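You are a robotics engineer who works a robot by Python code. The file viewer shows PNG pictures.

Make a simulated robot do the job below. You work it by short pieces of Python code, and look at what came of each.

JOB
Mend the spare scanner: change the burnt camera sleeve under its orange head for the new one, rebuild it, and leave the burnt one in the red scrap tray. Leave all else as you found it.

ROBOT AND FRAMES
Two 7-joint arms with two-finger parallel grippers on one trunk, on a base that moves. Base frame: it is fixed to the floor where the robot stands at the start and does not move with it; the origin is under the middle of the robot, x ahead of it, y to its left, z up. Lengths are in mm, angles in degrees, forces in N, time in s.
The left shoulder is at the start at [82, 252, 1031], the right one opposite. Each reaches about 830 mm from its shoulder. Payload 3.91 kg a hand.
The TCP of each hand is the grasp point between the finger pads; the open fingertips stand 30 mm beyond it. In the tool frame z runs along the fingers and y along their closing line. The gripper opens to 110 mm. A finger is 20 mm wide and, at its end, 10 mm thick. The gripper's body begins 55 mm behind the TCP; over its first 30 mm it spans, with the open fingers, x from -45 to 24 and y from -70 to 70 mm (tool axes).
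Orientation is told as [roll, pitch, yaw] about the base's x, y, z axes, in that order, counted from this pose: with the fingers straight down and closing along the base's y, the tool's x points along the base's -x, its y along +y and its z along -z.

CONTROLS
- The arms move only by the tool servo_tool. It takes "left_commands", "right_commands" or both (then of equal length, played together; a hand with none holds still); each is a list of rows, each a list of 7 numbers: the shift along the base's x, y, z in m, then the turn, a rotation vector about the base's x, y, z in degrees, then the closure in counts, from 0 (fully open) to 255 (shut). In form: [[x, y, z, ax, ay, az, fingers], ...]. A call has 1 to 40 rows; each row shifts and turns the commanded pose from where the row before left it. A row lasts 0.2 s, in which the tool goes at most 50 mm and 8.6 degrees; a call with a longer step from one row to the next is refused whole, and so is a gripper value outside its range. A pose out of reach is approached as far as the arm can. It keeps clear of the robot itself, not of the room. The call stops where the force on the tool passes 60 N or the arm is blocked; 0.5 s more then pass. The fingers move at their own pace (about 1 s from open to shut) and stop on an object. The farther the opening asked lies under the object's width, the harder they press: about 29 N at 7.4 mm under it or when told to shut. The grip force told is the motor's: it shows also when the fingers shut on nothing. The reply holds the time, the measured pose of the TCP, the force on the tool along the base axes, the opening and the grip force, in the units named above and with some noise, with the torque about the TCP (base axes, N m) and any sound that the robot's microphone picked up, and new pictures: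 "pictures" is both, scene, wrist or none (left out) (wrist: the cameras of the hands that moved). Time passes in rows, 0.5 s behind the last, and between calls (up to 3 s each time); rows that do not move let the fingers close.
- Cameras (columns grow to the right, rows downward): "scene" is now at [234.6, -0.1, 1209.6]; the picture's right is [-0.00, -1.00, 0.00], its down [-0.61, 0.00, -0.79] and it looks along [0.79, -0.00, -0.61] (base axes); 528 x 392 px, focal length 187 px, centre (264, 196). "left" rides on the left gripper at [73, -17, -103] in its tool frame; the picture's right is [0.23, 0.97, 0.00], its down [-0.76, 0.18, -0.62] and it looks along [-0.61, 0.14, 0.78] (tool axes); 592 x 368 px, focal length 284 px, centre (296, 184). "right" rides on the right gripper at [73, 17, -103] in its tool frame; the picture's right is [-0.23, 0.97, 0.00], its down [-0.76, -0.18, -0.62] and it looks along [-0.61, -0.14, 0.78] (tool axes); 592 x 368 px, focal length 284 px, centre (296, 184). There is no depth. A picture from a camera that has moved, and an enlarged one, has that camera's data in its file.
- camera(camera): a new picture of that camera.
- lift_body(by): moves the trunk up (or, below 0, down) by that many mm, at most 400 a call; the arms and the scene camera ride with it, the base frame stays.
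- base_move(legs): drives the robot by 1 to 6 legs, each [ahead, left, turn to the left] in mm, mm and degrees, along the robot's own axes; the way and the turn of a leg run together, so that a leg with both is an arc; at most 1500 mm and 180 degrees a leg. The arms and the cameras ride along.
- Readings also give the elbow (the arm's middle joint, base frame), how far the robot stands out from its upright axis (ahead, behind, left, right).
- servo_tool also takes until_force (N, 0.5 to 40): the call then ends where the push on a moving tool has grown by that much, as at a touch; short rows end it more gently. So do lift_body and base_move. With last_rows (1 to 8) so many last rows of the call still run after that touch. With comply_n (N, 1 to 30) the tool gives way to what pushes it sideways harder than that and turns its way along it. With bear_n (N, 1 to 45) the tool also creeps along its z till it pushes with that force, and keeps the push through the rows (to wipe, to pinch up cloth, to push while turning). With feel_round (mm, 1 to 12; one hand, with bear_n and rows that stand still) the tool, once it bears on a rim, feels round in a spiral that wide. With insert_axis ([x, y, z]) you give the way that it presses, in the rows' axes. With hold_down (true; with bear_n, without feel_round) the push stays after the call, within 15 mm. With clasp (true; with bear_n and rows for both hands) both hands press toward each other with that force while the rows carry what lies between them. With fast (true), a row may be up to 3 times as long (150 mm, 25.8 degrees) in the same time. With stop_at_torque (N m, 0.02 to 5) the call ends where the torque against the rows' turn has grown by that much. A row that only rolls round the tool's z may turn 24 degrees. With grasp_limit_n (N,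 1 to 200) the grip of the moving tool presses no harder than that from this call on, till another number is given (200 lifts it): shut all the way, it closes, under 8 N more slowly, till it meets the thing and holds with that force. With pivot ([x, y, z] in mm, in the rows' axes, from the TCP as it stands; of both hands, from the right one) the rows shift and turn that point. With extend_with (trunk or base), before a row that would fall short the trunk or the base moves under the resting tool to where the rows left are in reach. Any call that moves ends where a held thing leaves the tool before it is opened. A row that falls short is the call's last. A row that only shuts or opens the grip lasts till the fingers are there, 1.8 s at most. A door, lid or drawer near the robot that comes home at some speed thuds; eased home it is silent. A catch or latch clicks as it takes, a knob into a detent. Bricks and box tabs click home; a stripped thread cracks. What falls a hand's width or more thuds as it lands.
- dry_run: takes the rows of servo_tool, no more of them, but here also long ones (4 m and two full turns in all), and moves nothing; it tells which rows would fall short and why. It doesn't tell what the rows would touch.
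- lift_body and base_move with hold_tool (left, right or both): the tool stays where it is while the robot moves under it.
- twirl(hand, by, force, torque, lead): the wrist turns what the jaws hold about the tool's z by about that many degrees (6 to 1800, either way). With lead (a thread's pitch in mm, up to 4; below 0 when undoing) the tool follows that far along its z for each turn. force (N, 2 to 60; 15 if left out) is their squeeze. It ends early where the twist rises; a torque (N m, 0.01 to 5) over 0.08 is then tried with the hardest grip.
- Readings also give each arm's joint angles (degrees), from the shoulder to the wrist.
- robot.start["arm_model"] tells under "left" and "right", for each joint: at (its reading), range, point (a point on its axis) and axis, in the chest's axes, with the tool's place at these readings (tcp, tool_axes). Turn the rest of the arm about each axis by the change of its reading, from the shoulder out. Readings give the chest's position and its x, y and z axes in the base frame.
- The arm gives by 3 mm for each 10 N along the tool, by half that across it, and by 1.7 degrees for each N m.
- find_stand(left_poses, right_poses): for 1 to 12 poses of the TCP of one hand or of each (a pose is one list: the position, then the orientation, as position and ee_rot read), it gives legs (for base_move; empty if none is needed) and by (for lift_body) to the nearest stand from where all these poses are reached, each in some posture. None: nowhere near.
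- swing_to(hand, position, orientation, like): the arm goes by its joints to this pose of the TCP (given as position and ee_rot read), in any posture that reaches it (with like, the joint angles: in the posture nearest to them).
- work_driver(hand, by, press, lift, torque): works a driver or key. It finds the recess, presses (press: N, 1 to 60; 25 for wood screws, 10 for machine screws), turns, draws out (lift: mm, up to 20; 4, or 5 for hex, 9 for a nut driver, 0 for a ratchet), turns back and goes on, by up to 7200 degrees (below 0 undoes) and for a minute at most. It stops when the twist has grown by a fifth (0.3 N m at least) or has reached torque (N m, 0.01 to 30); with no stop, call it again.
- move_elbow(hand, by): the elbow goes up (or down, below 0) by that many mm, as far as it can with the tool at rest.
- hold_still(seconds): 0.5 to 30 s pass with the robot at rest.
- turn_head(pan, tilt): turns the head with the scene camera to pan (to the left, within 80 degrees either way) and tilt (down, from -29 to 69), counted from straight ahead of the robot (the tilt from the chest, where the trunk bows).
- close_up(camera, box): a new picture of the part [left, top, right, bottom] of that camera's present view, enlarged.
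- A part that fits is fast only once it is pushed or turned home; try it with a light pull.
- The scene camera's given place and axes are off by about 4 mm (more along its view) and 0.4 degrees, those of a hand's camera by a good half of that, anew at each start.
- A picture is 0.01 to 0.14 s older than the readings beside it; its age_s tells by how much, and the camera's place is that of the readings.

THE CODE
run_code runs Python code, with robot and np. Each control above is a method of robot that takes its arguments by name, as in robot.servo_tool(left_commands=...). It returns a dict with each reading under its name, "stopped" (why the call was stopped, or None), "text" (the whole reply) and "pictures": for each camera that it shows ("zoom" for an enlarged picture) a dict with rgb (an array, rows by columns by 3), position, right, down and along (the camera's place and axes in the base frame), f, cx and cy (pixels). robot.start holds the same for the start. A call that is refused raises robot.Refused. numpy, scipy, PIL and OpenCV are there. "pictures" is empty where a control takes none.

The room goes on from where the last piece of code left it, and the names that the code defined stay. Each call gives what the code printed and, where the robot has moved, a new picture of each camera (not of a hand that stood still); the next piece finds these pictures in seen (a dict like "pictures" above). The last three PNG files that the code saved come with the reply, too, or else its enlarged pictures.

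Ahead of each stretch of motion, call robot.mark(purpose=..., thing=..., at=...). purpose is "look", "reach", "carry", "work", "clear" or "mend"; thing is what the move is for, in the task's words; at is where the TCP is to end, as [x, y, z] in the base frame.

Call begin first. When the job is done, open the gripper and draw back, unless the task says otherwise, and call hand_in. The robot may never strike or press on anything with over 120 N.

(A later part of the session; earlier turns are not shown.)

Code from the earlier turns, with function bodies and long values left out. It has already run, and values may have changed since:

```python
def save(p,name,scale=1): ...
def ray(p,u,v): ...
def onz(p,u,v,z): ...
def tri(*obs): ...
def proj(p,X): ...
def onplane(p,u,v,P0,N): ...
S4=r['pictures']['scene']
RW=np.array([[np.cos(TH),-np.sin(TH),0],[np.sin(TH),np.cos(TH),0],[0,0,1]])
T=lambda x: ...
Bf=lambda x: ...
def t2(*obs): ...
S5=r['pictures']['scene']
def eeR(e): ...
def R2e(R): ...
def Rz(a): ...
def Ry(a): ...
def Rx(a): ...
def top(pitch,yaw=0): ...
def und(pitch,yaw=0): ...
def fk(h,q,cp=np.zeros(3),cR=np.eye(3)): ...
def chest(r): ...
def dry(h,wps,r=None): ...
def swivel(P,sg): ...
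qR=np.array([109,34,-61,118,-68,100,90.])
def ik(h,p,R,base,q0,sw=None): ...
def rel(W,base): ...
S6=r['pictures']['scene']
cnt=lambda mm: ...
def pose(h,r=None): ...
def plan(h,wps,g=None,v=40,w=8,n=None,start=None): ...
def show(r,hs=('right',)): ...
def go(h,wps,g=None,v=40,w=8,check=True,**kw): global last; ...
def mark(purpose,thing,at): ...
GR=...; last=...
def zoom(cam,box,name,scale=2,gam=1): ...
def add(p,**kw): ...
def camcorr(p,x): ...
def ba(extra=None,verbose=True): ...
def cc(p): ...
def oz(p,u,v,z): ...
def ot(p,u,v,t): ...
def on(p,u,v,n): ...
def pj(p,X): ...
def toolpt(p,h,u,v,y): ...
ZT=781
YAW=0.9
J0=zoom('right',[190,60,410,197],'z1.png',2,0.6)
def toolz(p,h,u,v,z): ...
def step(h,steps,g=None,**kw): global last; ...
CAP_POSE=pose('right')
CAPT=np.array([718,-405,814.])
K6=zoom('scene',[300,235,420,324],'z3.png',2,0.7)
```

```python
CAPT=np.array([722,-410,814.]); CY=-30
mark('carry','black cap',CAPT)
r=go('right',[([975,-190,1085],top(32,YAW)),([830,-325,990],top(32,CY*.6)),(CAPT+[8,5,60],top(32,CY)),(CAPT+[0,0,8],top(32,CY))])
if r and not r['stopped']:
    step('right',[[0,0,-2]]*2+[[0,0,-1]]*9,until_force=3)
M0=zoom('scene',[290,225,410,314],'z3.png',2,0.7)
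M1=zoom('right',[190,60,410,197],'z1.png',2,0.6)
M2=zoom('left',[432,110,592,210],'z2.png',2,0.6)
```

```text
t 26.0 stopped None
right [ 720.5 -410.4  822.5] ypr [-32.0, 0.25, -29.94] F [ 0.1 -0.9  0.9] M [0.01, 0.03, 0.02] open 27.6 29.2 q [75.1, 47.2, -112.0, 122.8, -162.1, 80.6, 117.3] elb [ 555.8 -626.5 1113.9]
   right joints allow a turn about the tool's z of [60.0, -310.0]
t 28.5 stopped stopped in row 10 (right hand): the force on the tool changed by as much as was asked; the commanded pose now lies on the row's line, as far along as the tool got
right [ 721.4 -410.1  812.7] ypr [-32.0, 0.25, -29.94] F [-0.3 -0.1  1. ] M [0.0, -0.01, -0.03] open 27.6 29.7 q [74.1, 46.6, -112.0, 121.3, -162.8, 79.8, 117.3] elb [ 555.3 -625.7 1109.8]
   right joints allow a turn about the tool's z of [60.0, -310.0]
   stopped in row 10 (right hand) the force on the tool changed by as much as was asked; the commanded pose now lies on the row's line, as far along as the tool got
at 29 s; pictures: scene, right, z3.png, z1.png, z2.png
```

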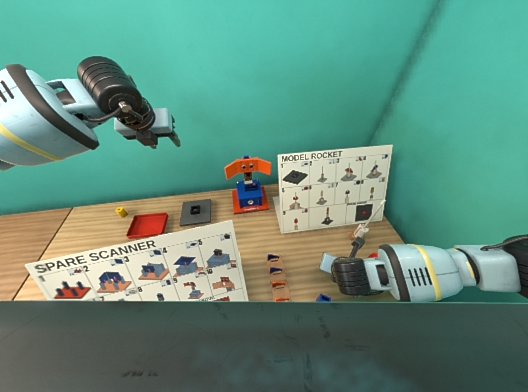

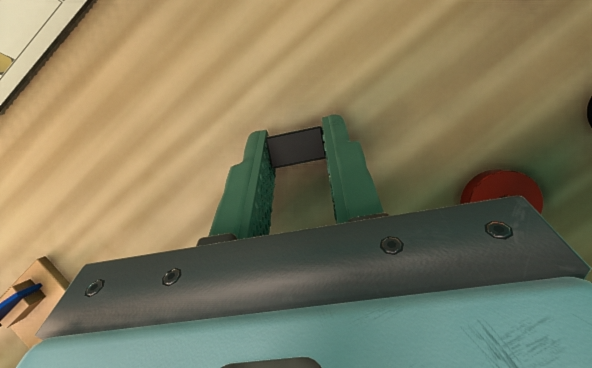

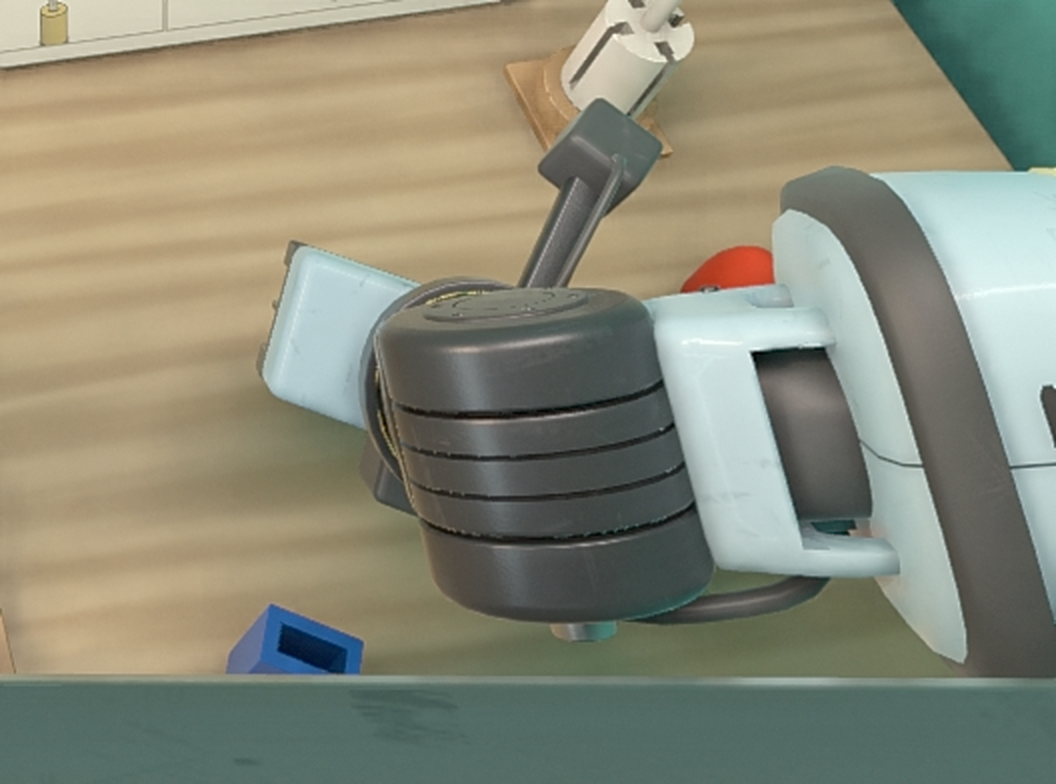

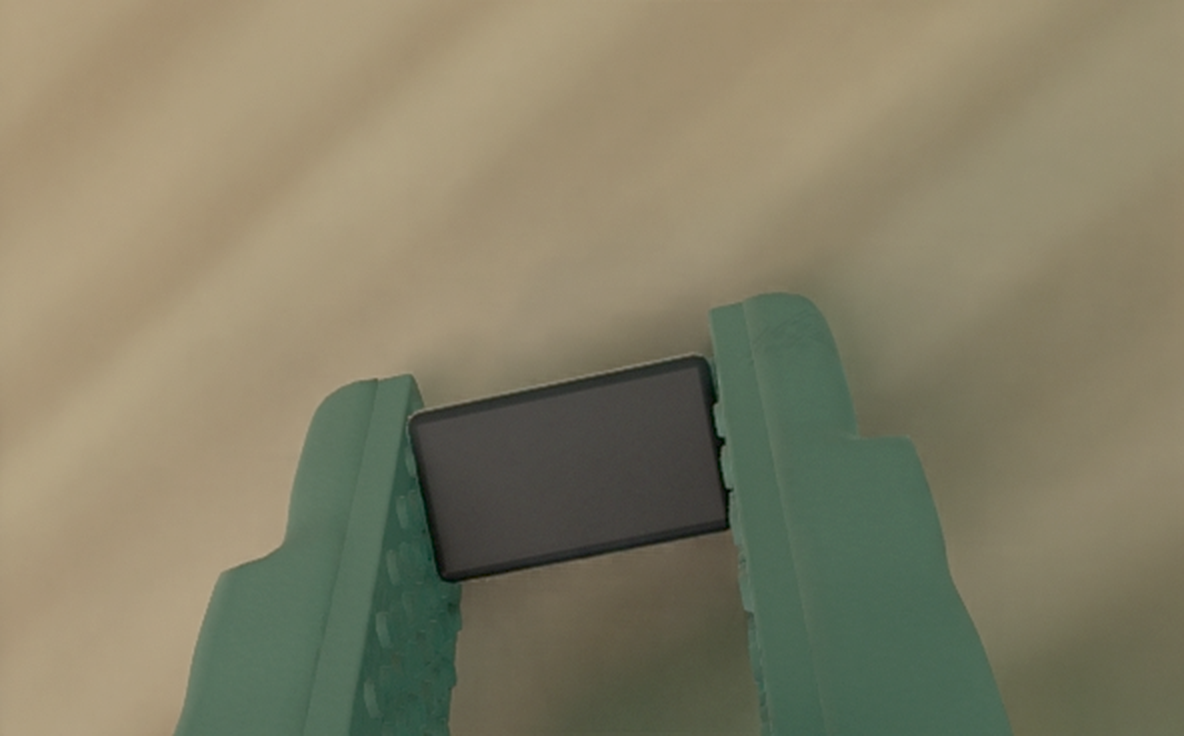

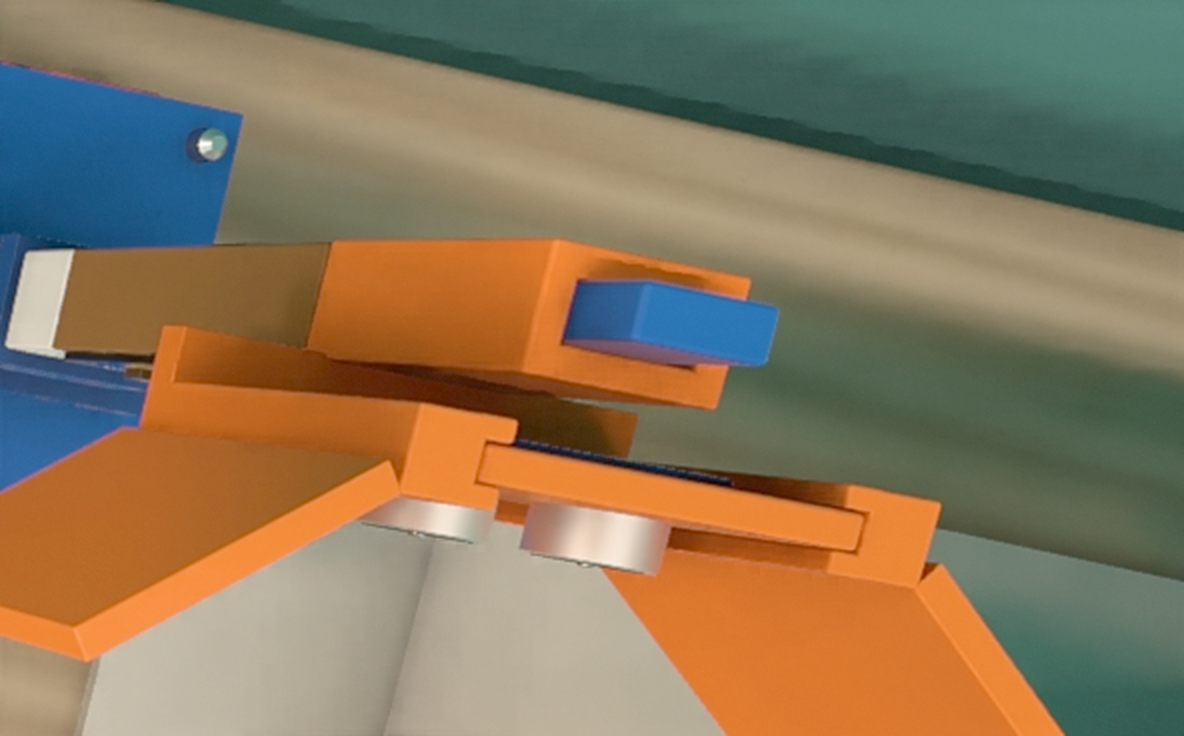

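```python
CAPT_POSE=pose('right')
HG=np.array([1057.7,-158.7,1024])
mark('clear','black cap',CAPT_POSE[0]+[5,3,50])
rows=[[0,0,0,0,0,0,cnt(48)]]
GR['right']=cnt(48)
last=robot.servo_tool(right_commands=rows); show(last)
M3=zoom('right',[190,60,410,197],'z0.png',2,0.6)
mark('reach','orange head',HG+[0,0,45])
go('right',[(CAPT_POSE[0]+[8,5,60],top(32,CY)),([830,-325,1000],top(32,CY*.6)),([975,-190,1095],top(30,YAW)),(HG+[0,0,45],top(30,YAW))])
N0=zoom('right',[190,60,410,197],'z1.png',2,0.6)
N1=zoom('left',[432,110,592,210],'z2.png',2,0.6)
```

```text
t 29.1 stopped None
right [ 721.4 -410.2  812.7] ypr [-32.0, 0.25, -29.94] F [ 1.4 -0.3 -0.6] M [0.04, -0.02, 0.0] open 48.2 0.1 q [74.1, 46.6, -112.0, 121.3, -162.8, 79.8, 117.4] elb [ 555.3 -625.7 1109.8]
   left_mean force [-0.26, 0.12, -0.35]
   right_mean force [-0.12, -0.5, 0.19]
   right joints allow a turn about the tool's z of [60.0, -310.0]
t 32.8 stopped None
right [1058.5 -157.3 1069.7] ypr [-29.9, -0.17, 1.1] F [-0.4  0.5  0.4] M [0.07, 0.03, 0.02] open 48.2 0.0 q [101.3, -9.1, -88.0, 41.8, -113.3, 68.4, 44.7] elb [ 713.9 -344.8 1231.3]
   right joints allow a turn about the tool's z of [130.0, -210.0]
at 33 s; pictures: scene, right, z0.png, z1.png, z2.png
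```

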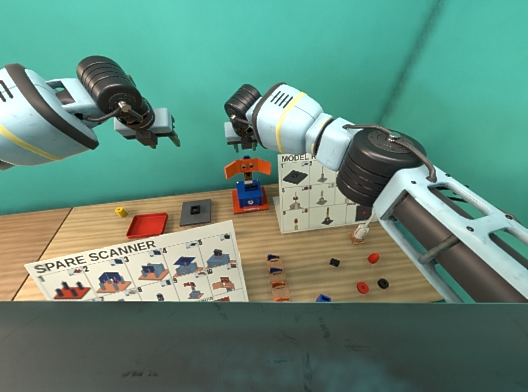

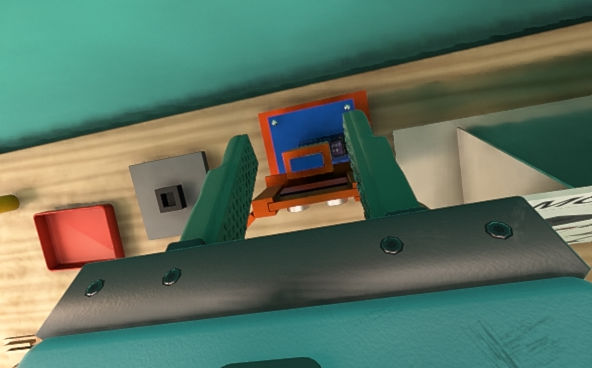

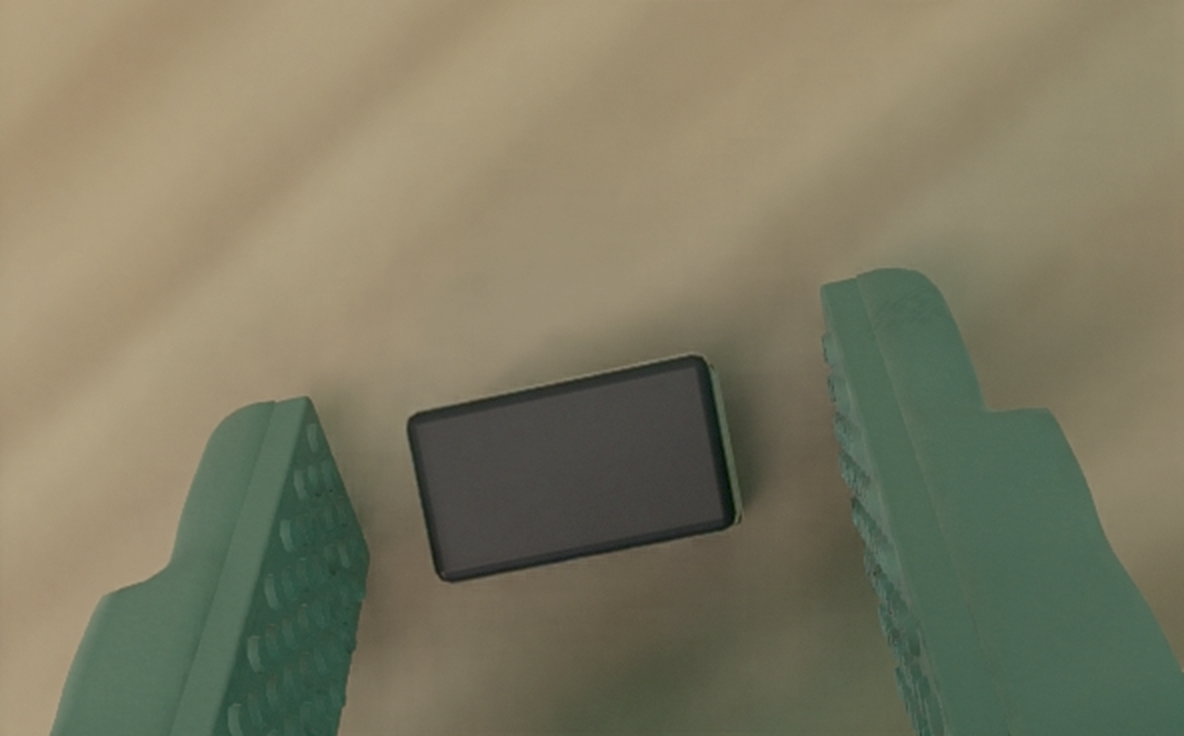

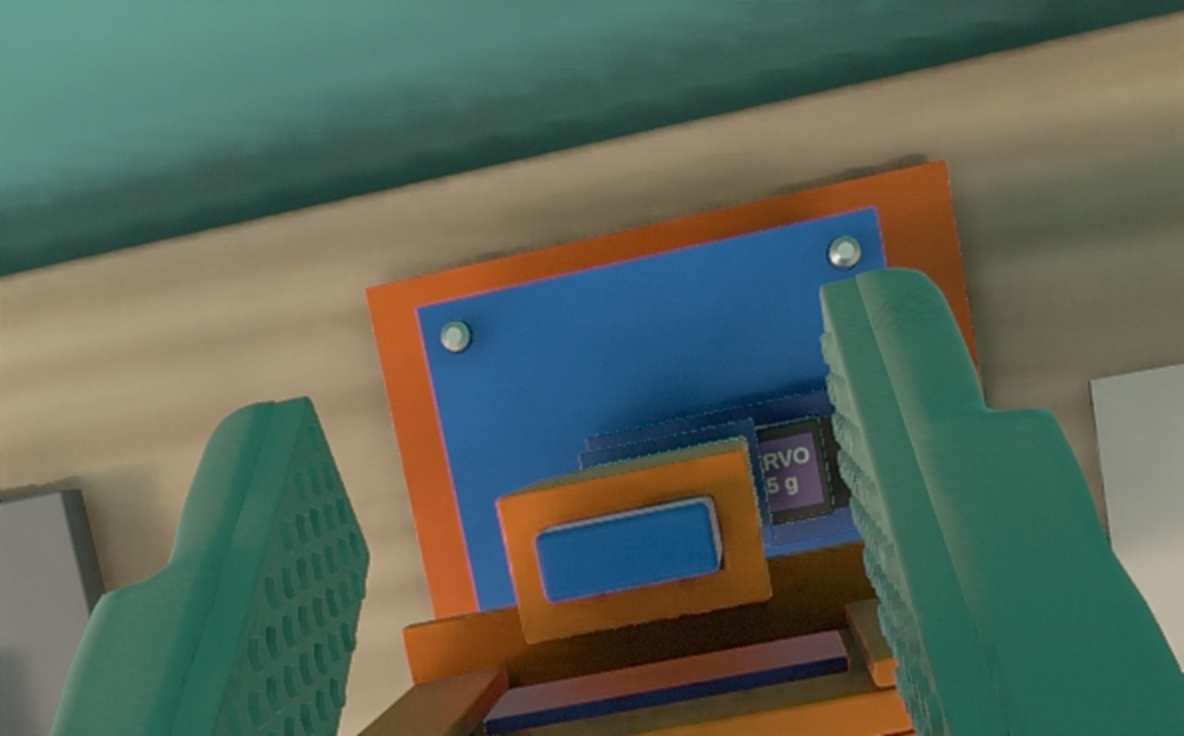

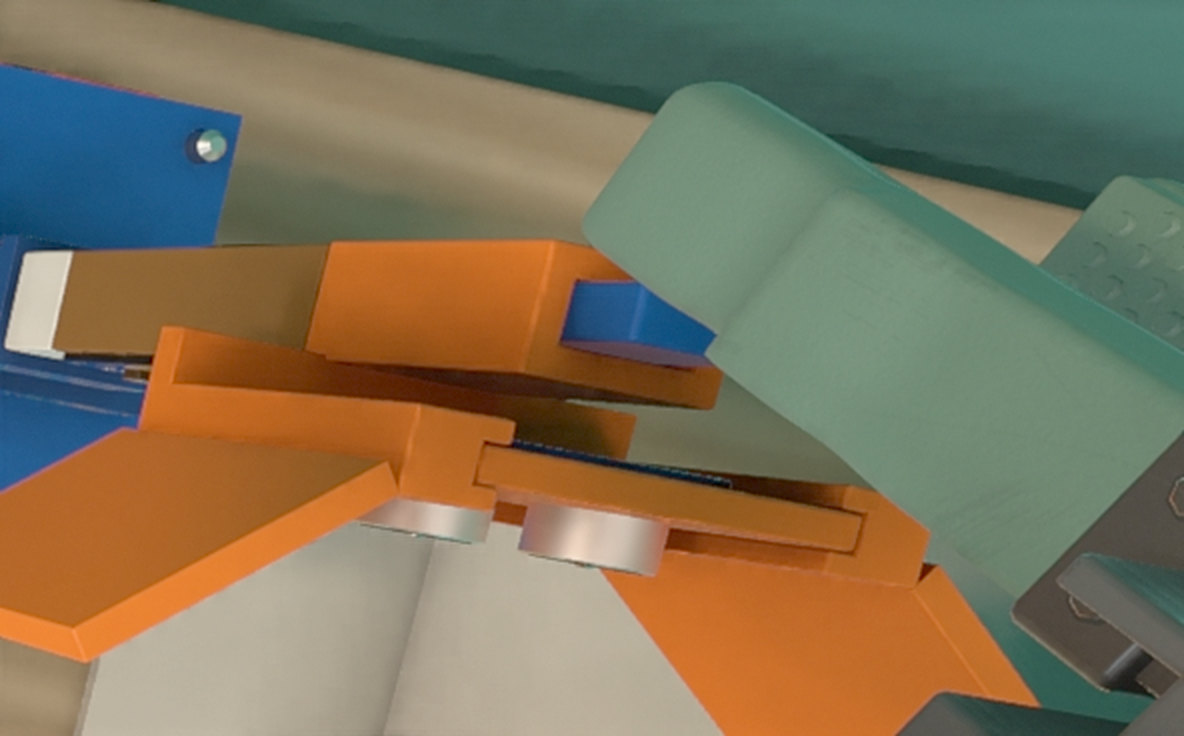

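```python
MNT={}
x,R=pose('right',J0['r']); q=cc(J0)
MNT['right']=[R.T@(T(q['position'])-x)+[-0.4,-1.0,0], R.T@RW.T@np.array([q['right'],q['down'],q['along']]).T]
def hc(p):
    h=p['cam'];x,R=pose(h,p['r']);q=dict(p);q['position']=Bf(x+R@MNT[h][0]);q['right'],q['down'],q['along']=(RW@R@MNT[h][1]).T;return q
def hz(p,u,v,z): return T(onz(hc(p),u/2,v/2,z))
def quad(p,uv,z,pr=True):
    P=np.array([hz(p,u,v,z) for u,v in uv])   # BL,BR,FR,FL
    c=P.mean(0);e=(P[0]-P[1]+P[3]-P[2])/2;d=(P[0]-P[3]+P[1]-P[2])/2
    yaw=np.degrees(np.arctan2(-e[0],e[1]));x,R=pose(p['cam'],p['r'])
    if pr: print('centre',c.round(2).tolist(),'w %.2f d %.2f yaw %.2f'%(np.linalg.norm(e),np.linalg.norm(d),yaw),'rel',(c-x).round(2).tolist(),'tool',(R.T@(c-x)).round(2).tolist())
    return c,yaw
print(MNT['right'][0])
quad(M3,[(404,416),(705,351),(737,527),(438,584)],812.7-9.5)
quad(J0,[(391,408),(698,343),(728,520),(423,576)],1039.3)
quad(N0,[(497,498),(746,448),(772,600),(524,645)],1014.5)
quad(N0,[(534,535),(708,500),(720,570),(547,604)],1026)
for k,(u,v,t) in dict(mTBL=(650,281,-149.6),mTFL=(636,340,-149.6),mTBR=(780,307,-169.6),mTFR=(767,366,-169.6),sBL=(557,240,-144.6),sFL=(524,372,-144.8),sBR=(752,279,-174.4),sFR=(717,409,-174.6)).items(): print(k,ot(M2,u,v,t))
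```

```text
[  74.5   16.5 -104.1]
centre [731.83, -416.15, 803.2] w 27.67 d 15.60 yaw -29.86 rel [10.38, -5.93, -9.5] tool [5.1, -0.0, 14.39]
centre [1058.48, -158.39, 1039.3] w 27.93 d 15.45 yaw 0.73 rel [12.78, 0.89, -8.1] tool [6.53, -0.67, 13.66]
centre [1059.14, -157.84, 1014.5] w 30.35 d 18.17 yaw 0.98 rel [0.65, -0.51, -55.2] tool [-26.97, 0.36, 48.17]
centre [1059.61, -157.97, 1026.0] w 19.92 d 7.93 yaw 1.42 rel [1.11, -0.64, -43.7] tool [-20.83, 0.53, 38.43]
mTBL [1060.9 -149.6 1024.7]
mTFL [1053.3 -149.6 1025. ]
mTBR [1061.5 -169.6 1024.1]
mTFR [1053.7 -169.6 1024.5]
sBL [1065.5 -144.6 1014.5]
sFL [1047.8 -144.8 1014.5]
sBR [1066.1 -174.4 1014.6]
sFR [1048.4 -174.6 1014.4]
at 33 s; pictures: none, as the robot has not moved
```

```python
def glide(h,d,n,rot=(0,0,0),**kw):
    vel=np.minimum(np.minimum(np.arange(1,n+1),np.arange(n,0,-1))/2,1);vel=vel/vel.sum()
    return step(h,[[*(np.array(d,float)*f),*(np.array(rot,float)*f)] for f in vel],**kw)
mark('reach','orange head',pose('right')[0]+[0.3,-0.5,-45.5])
glide('right',[0.3,-0.5,-45.5],5)
O0=zoom('right',[190,85,410,222],'z1.png',2,0.6)
O1=zoom('left',[392,100,592,224],'z2.png',2,0.6)
```

```text
t 34.1 stopped None
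right [1057.5 -158.7 1023.2] ypr [-30.1, -0.26, 0.95] F [-0.3  0.4 -0.5] M [-0.02, 0.03, 0.01] open 48.2 0.0 q [97.3, -9.4, -90.0, 40.9, -115.5, 64.5, 45.8] elb [ 712.9 -341.1 1208.4]
   right joints allow a turn about the tool's z of [130.0, -220.0]
at 34 s; pictures: scene, right, z1.png, z2.png
```

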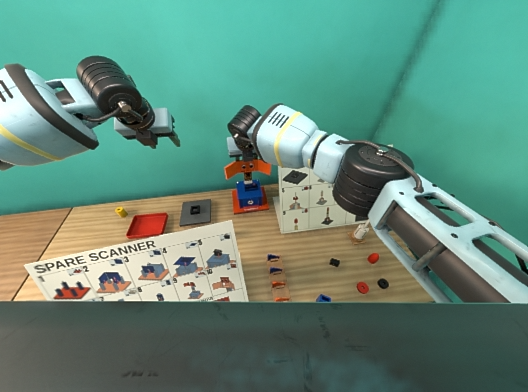

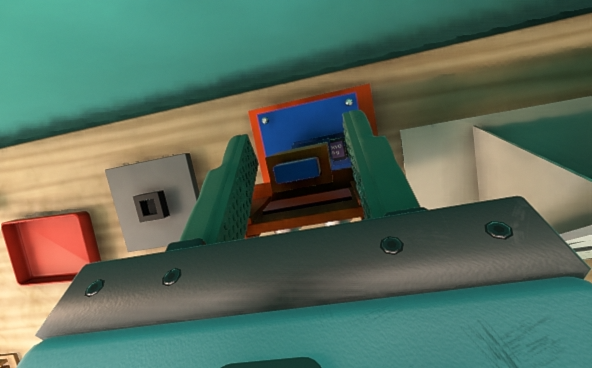

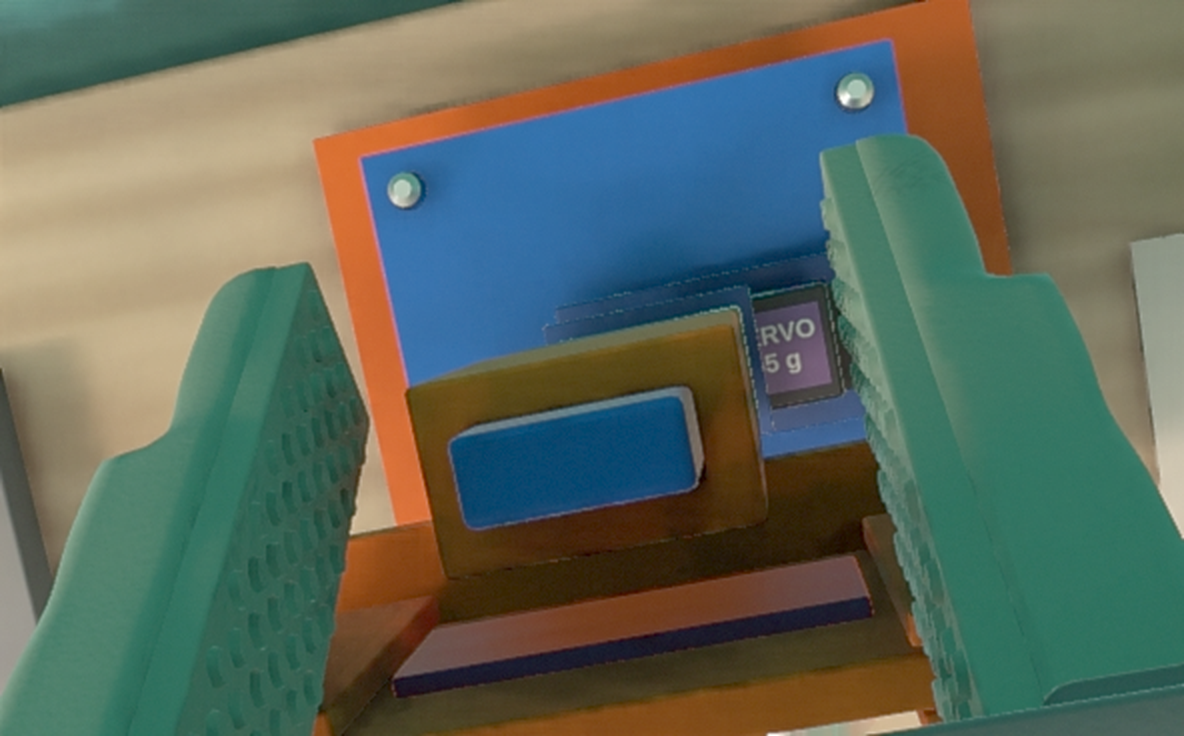

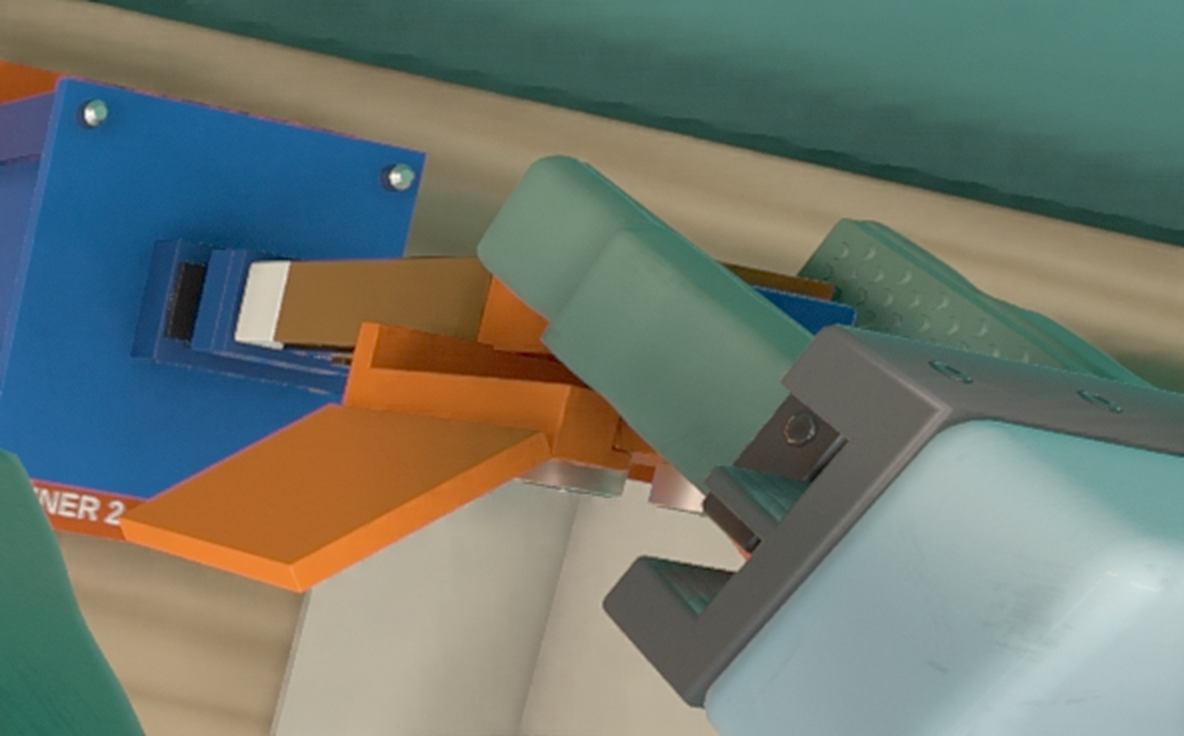

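```python
c,y=quad(O0,[(406,391),(734,322),(768,521),(445,579)],1014.0)
quad(O0,[(445,439),(679,393),(699,487),(466,532)],1024.3)
dt=c[1]-pose('right')[0][1]; print(dt)
if abs(dt)<1.2:
    step('right',[[0,dt if abs(dt)>.2 else 0,0,0,0,0,cnt(35)],[0,0,0],[0,0,0],[0,0,0]],g=255)
O2=zoom('right',[190,85,410,222],'z1.png',2,0.6)
O3=zoom('left',[392,100,592,224],'z2.png',2,0.6)
O4=zoom('scene',[203,149,291,214],'z3.png',2,0.7)
```

```text
centre [1058.45, -158.27, 1014.0] w 30.13 d 17.81 yaw 1.19 rel [0.92, 0.47, -9.2] tool [-3.81, -0.5, 8.42]
centre [1058.82, -158.12, 1024.3] w 20.06 d 8.02 yaw 1.22 rel [1.29, 0.62, 1.1] tool [1.68, -0.59, -0.3]
0.47162745741957224
t 35.5 stopped None
right [1056.9 -158.3 1024.3] ypr [-30.1, -0.26, 1.05] F [-0.1  0.2 -0.4] M [-0.01, 0.02, -0.01] open 29.1 29.0 q [97.3, -9.7, -90.0, 40.6, -115.5, 64.5, 45.8] elb [ 710.3 -340.4 1209.8]
   left_mean force [-0.39, -0.3, -0.05]
   right_mean force [0.12, -0.65, 0.47]
   right joints allow a turn about the tool's z of [130.0, -220.0]
at 36 s; pictures: scene, right, z1.png, z2.png, z3.png
```

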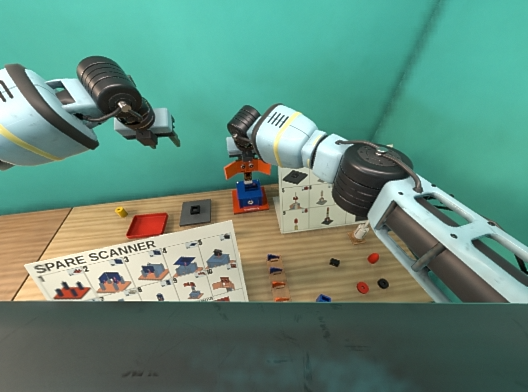

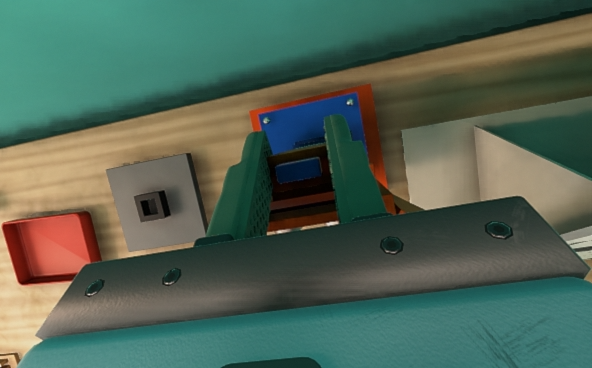

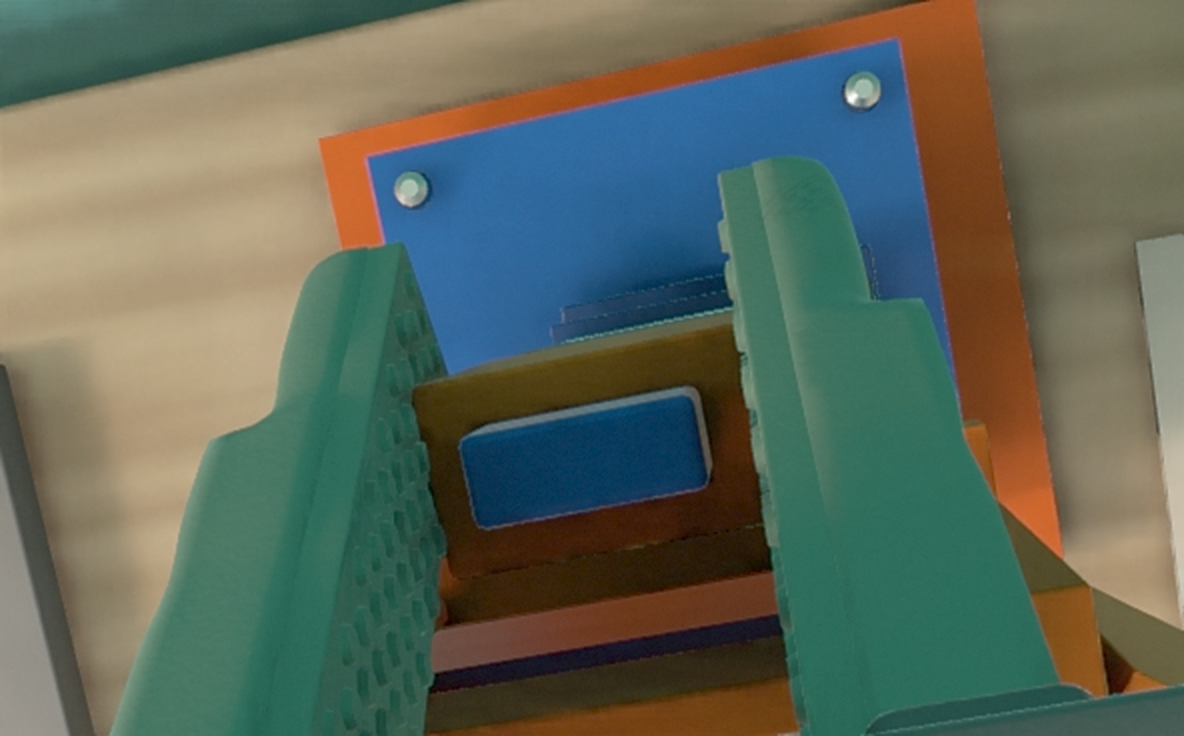

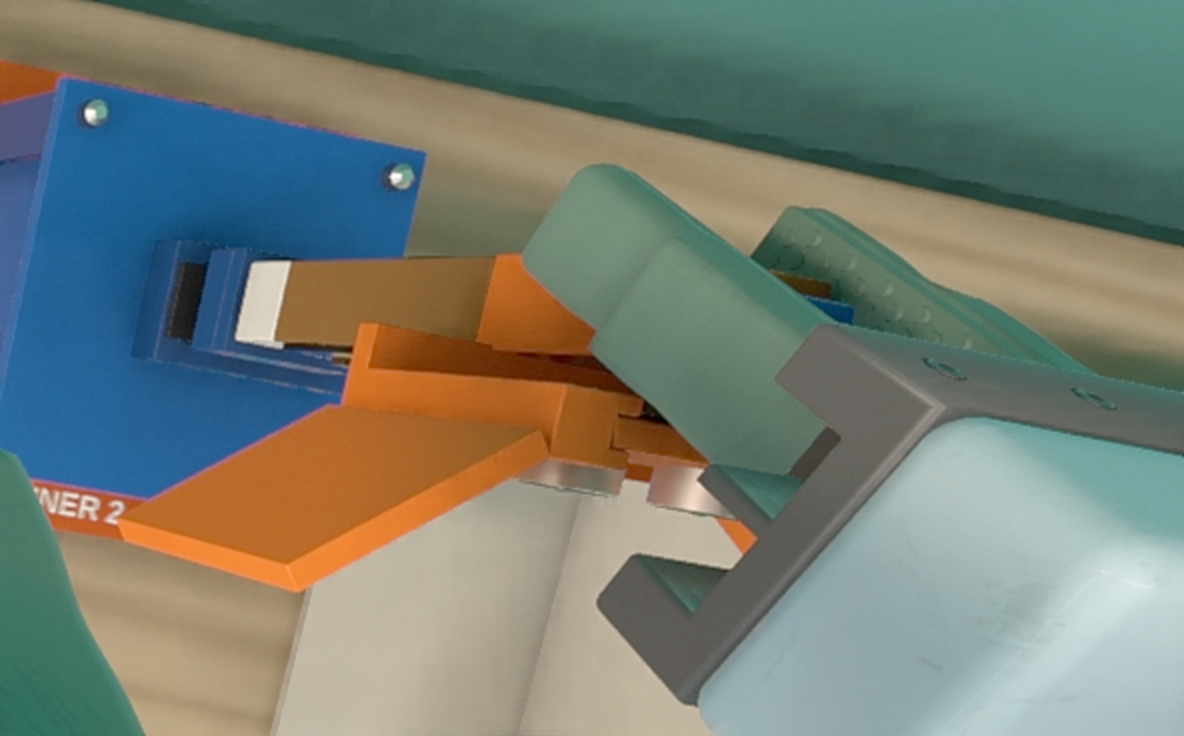

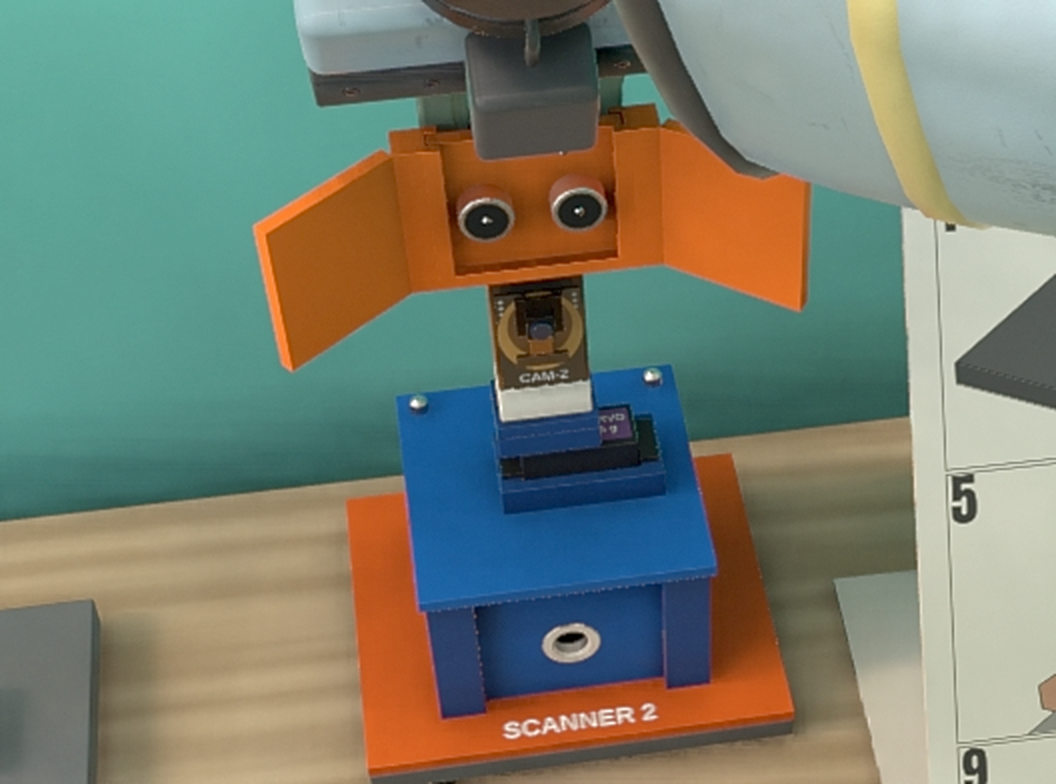

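```python
HEAD_POSE=pose('right')
mark('work','orange head: slide it off the mast',HEAD_POSE[0]+[0,0,57])
glide('right',[0,0,57],13,until_force=14)
P0=zoom('right',[190,85,410,222],'z1.png',2,0.5)
P1=zoom('left',[392,100,592,224],'z2.png',2,0.6)
P2=zoom('scene',[203,135,291,200],'z3.png',2,0.7)
```

```text
t 38.5 stopped None
right [1059.1 -158.7 1081.2] ypr [-30.1, -0.26, 1.05] F [ 0.5  0.9 -0.3] M [0.01, 0.0, 0.03] open 29.1 29.2 q [102.4, -9.1, -87.5, 42.0, -112.8, 69.3, 44.5] elb [ 713.6 -342.1 1239.8]
   right joints allow a turn about the tool's z of [130.0, -210.0]
at 39 s; pictures: scene, right, z1.png, z2.png, z3.png
```

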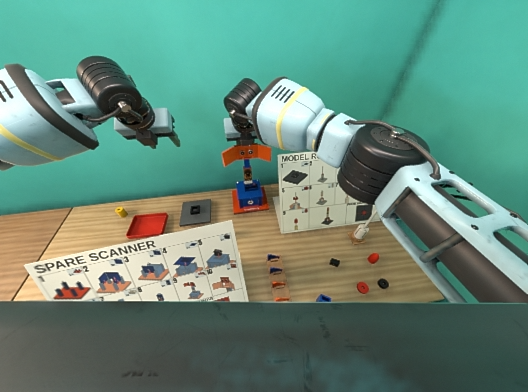

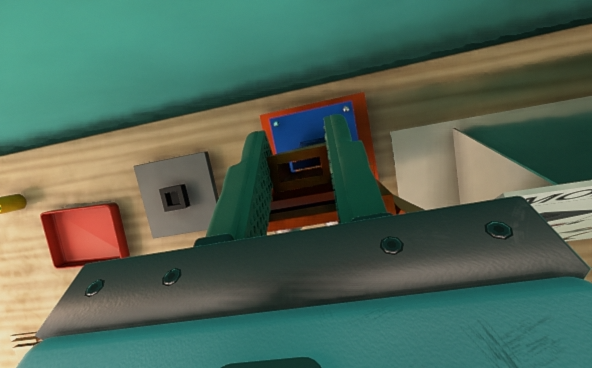

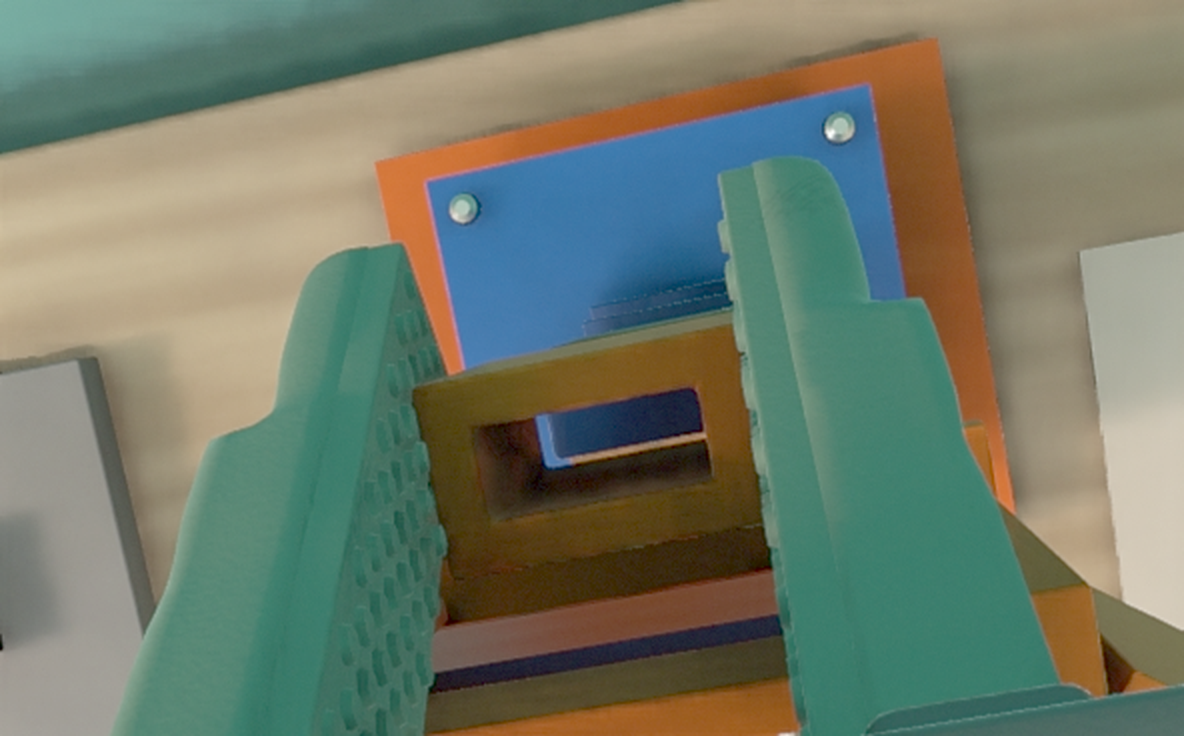

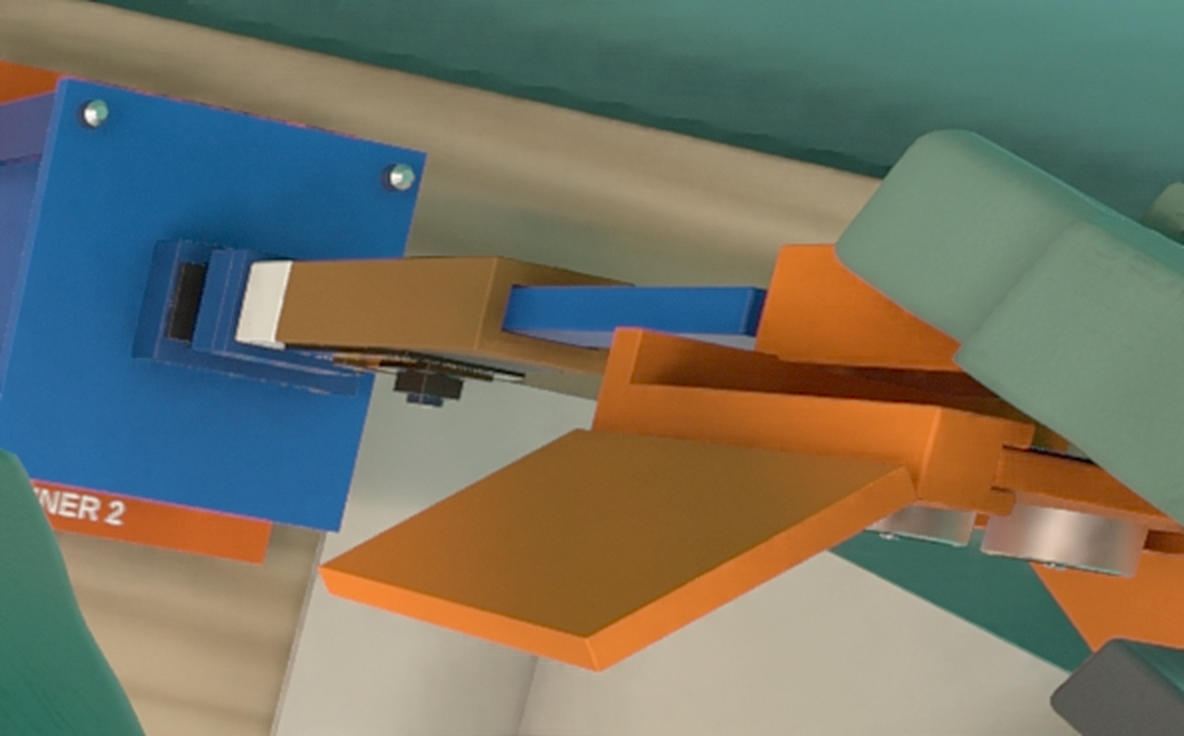

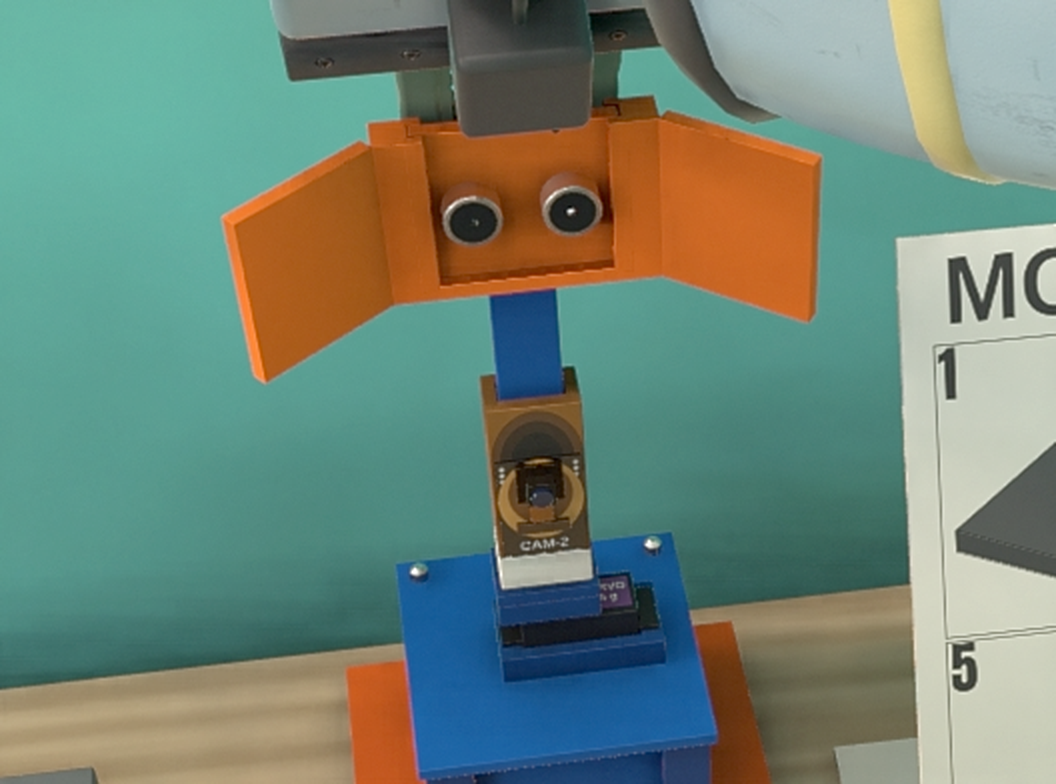

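```python
HEAD_UP=pose('right')
HT=np.array([825,-365,829.5])
mark('carry','orange head',HT)
r=go('right',[([1020,-160,1088],top(30,YAW)),([930,-180,1080],top(30,YAW)),([858,-300,1000],top(30,0)),(HT+[0,3,60],top(30,0)),(HT+[0,0,6],top(30,0))],v=36)
if r and not r['stopped']:
    step('right',[[0,0,-2]]*1+[[0,0,-1]]*9,until_force=3)
Q0=zoom('scene',[270,205,390,294],'z3.png',2,0.7)
Q1=zoom('right',[190,85,410,222],'z1.png',2,0.5)
Q2=zoom('left',[392,100,592,224],'z2.png',2,0.6)
```

```text
t 42.1 stopped None
right [ 824.8 -363.6  835.3] ypr [-29.9, 0.0, 0.1] F [-0.3  0.6 -0.5] M [0.0, 0.0, 0.0] open 29.1 28.7 q [79.2, 41.7, -104.8, 108.5, -149.8, 59.2, 79.9] elb [ 589.9 -611.3 1128.1]
   right joints allow a turn about the tool's z of [140.0, -290.0]
t 44.4 stopped stopped in row 9 (right hand): the force on the tool changed by as much as was asked; the commanded pose now lies on the row's line, as far along as the tool got
right [ 823.6 -363.2  828.5] ypr [-29.7, -0.09, 0.15] F [-0.6  0.2  1.2] M [0.08, 0.08, 0.01] open 29.1 28.5 q [78.4, 41.4, -104.8, 107.6, -150.2, 58.5, 79.8] elb [ 587.3 -603.7 1124. ]
   right joints allow a turn about the tool's z of [130.0, -290.0]
   stopped in row 9 (right hand) the force on the tool changed by as much as was asked; the commanded pose now lies on the row's line, as far along as the tool got
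at 44 s; pictures: scene, right, z3.png, z1.png, z2.png
```

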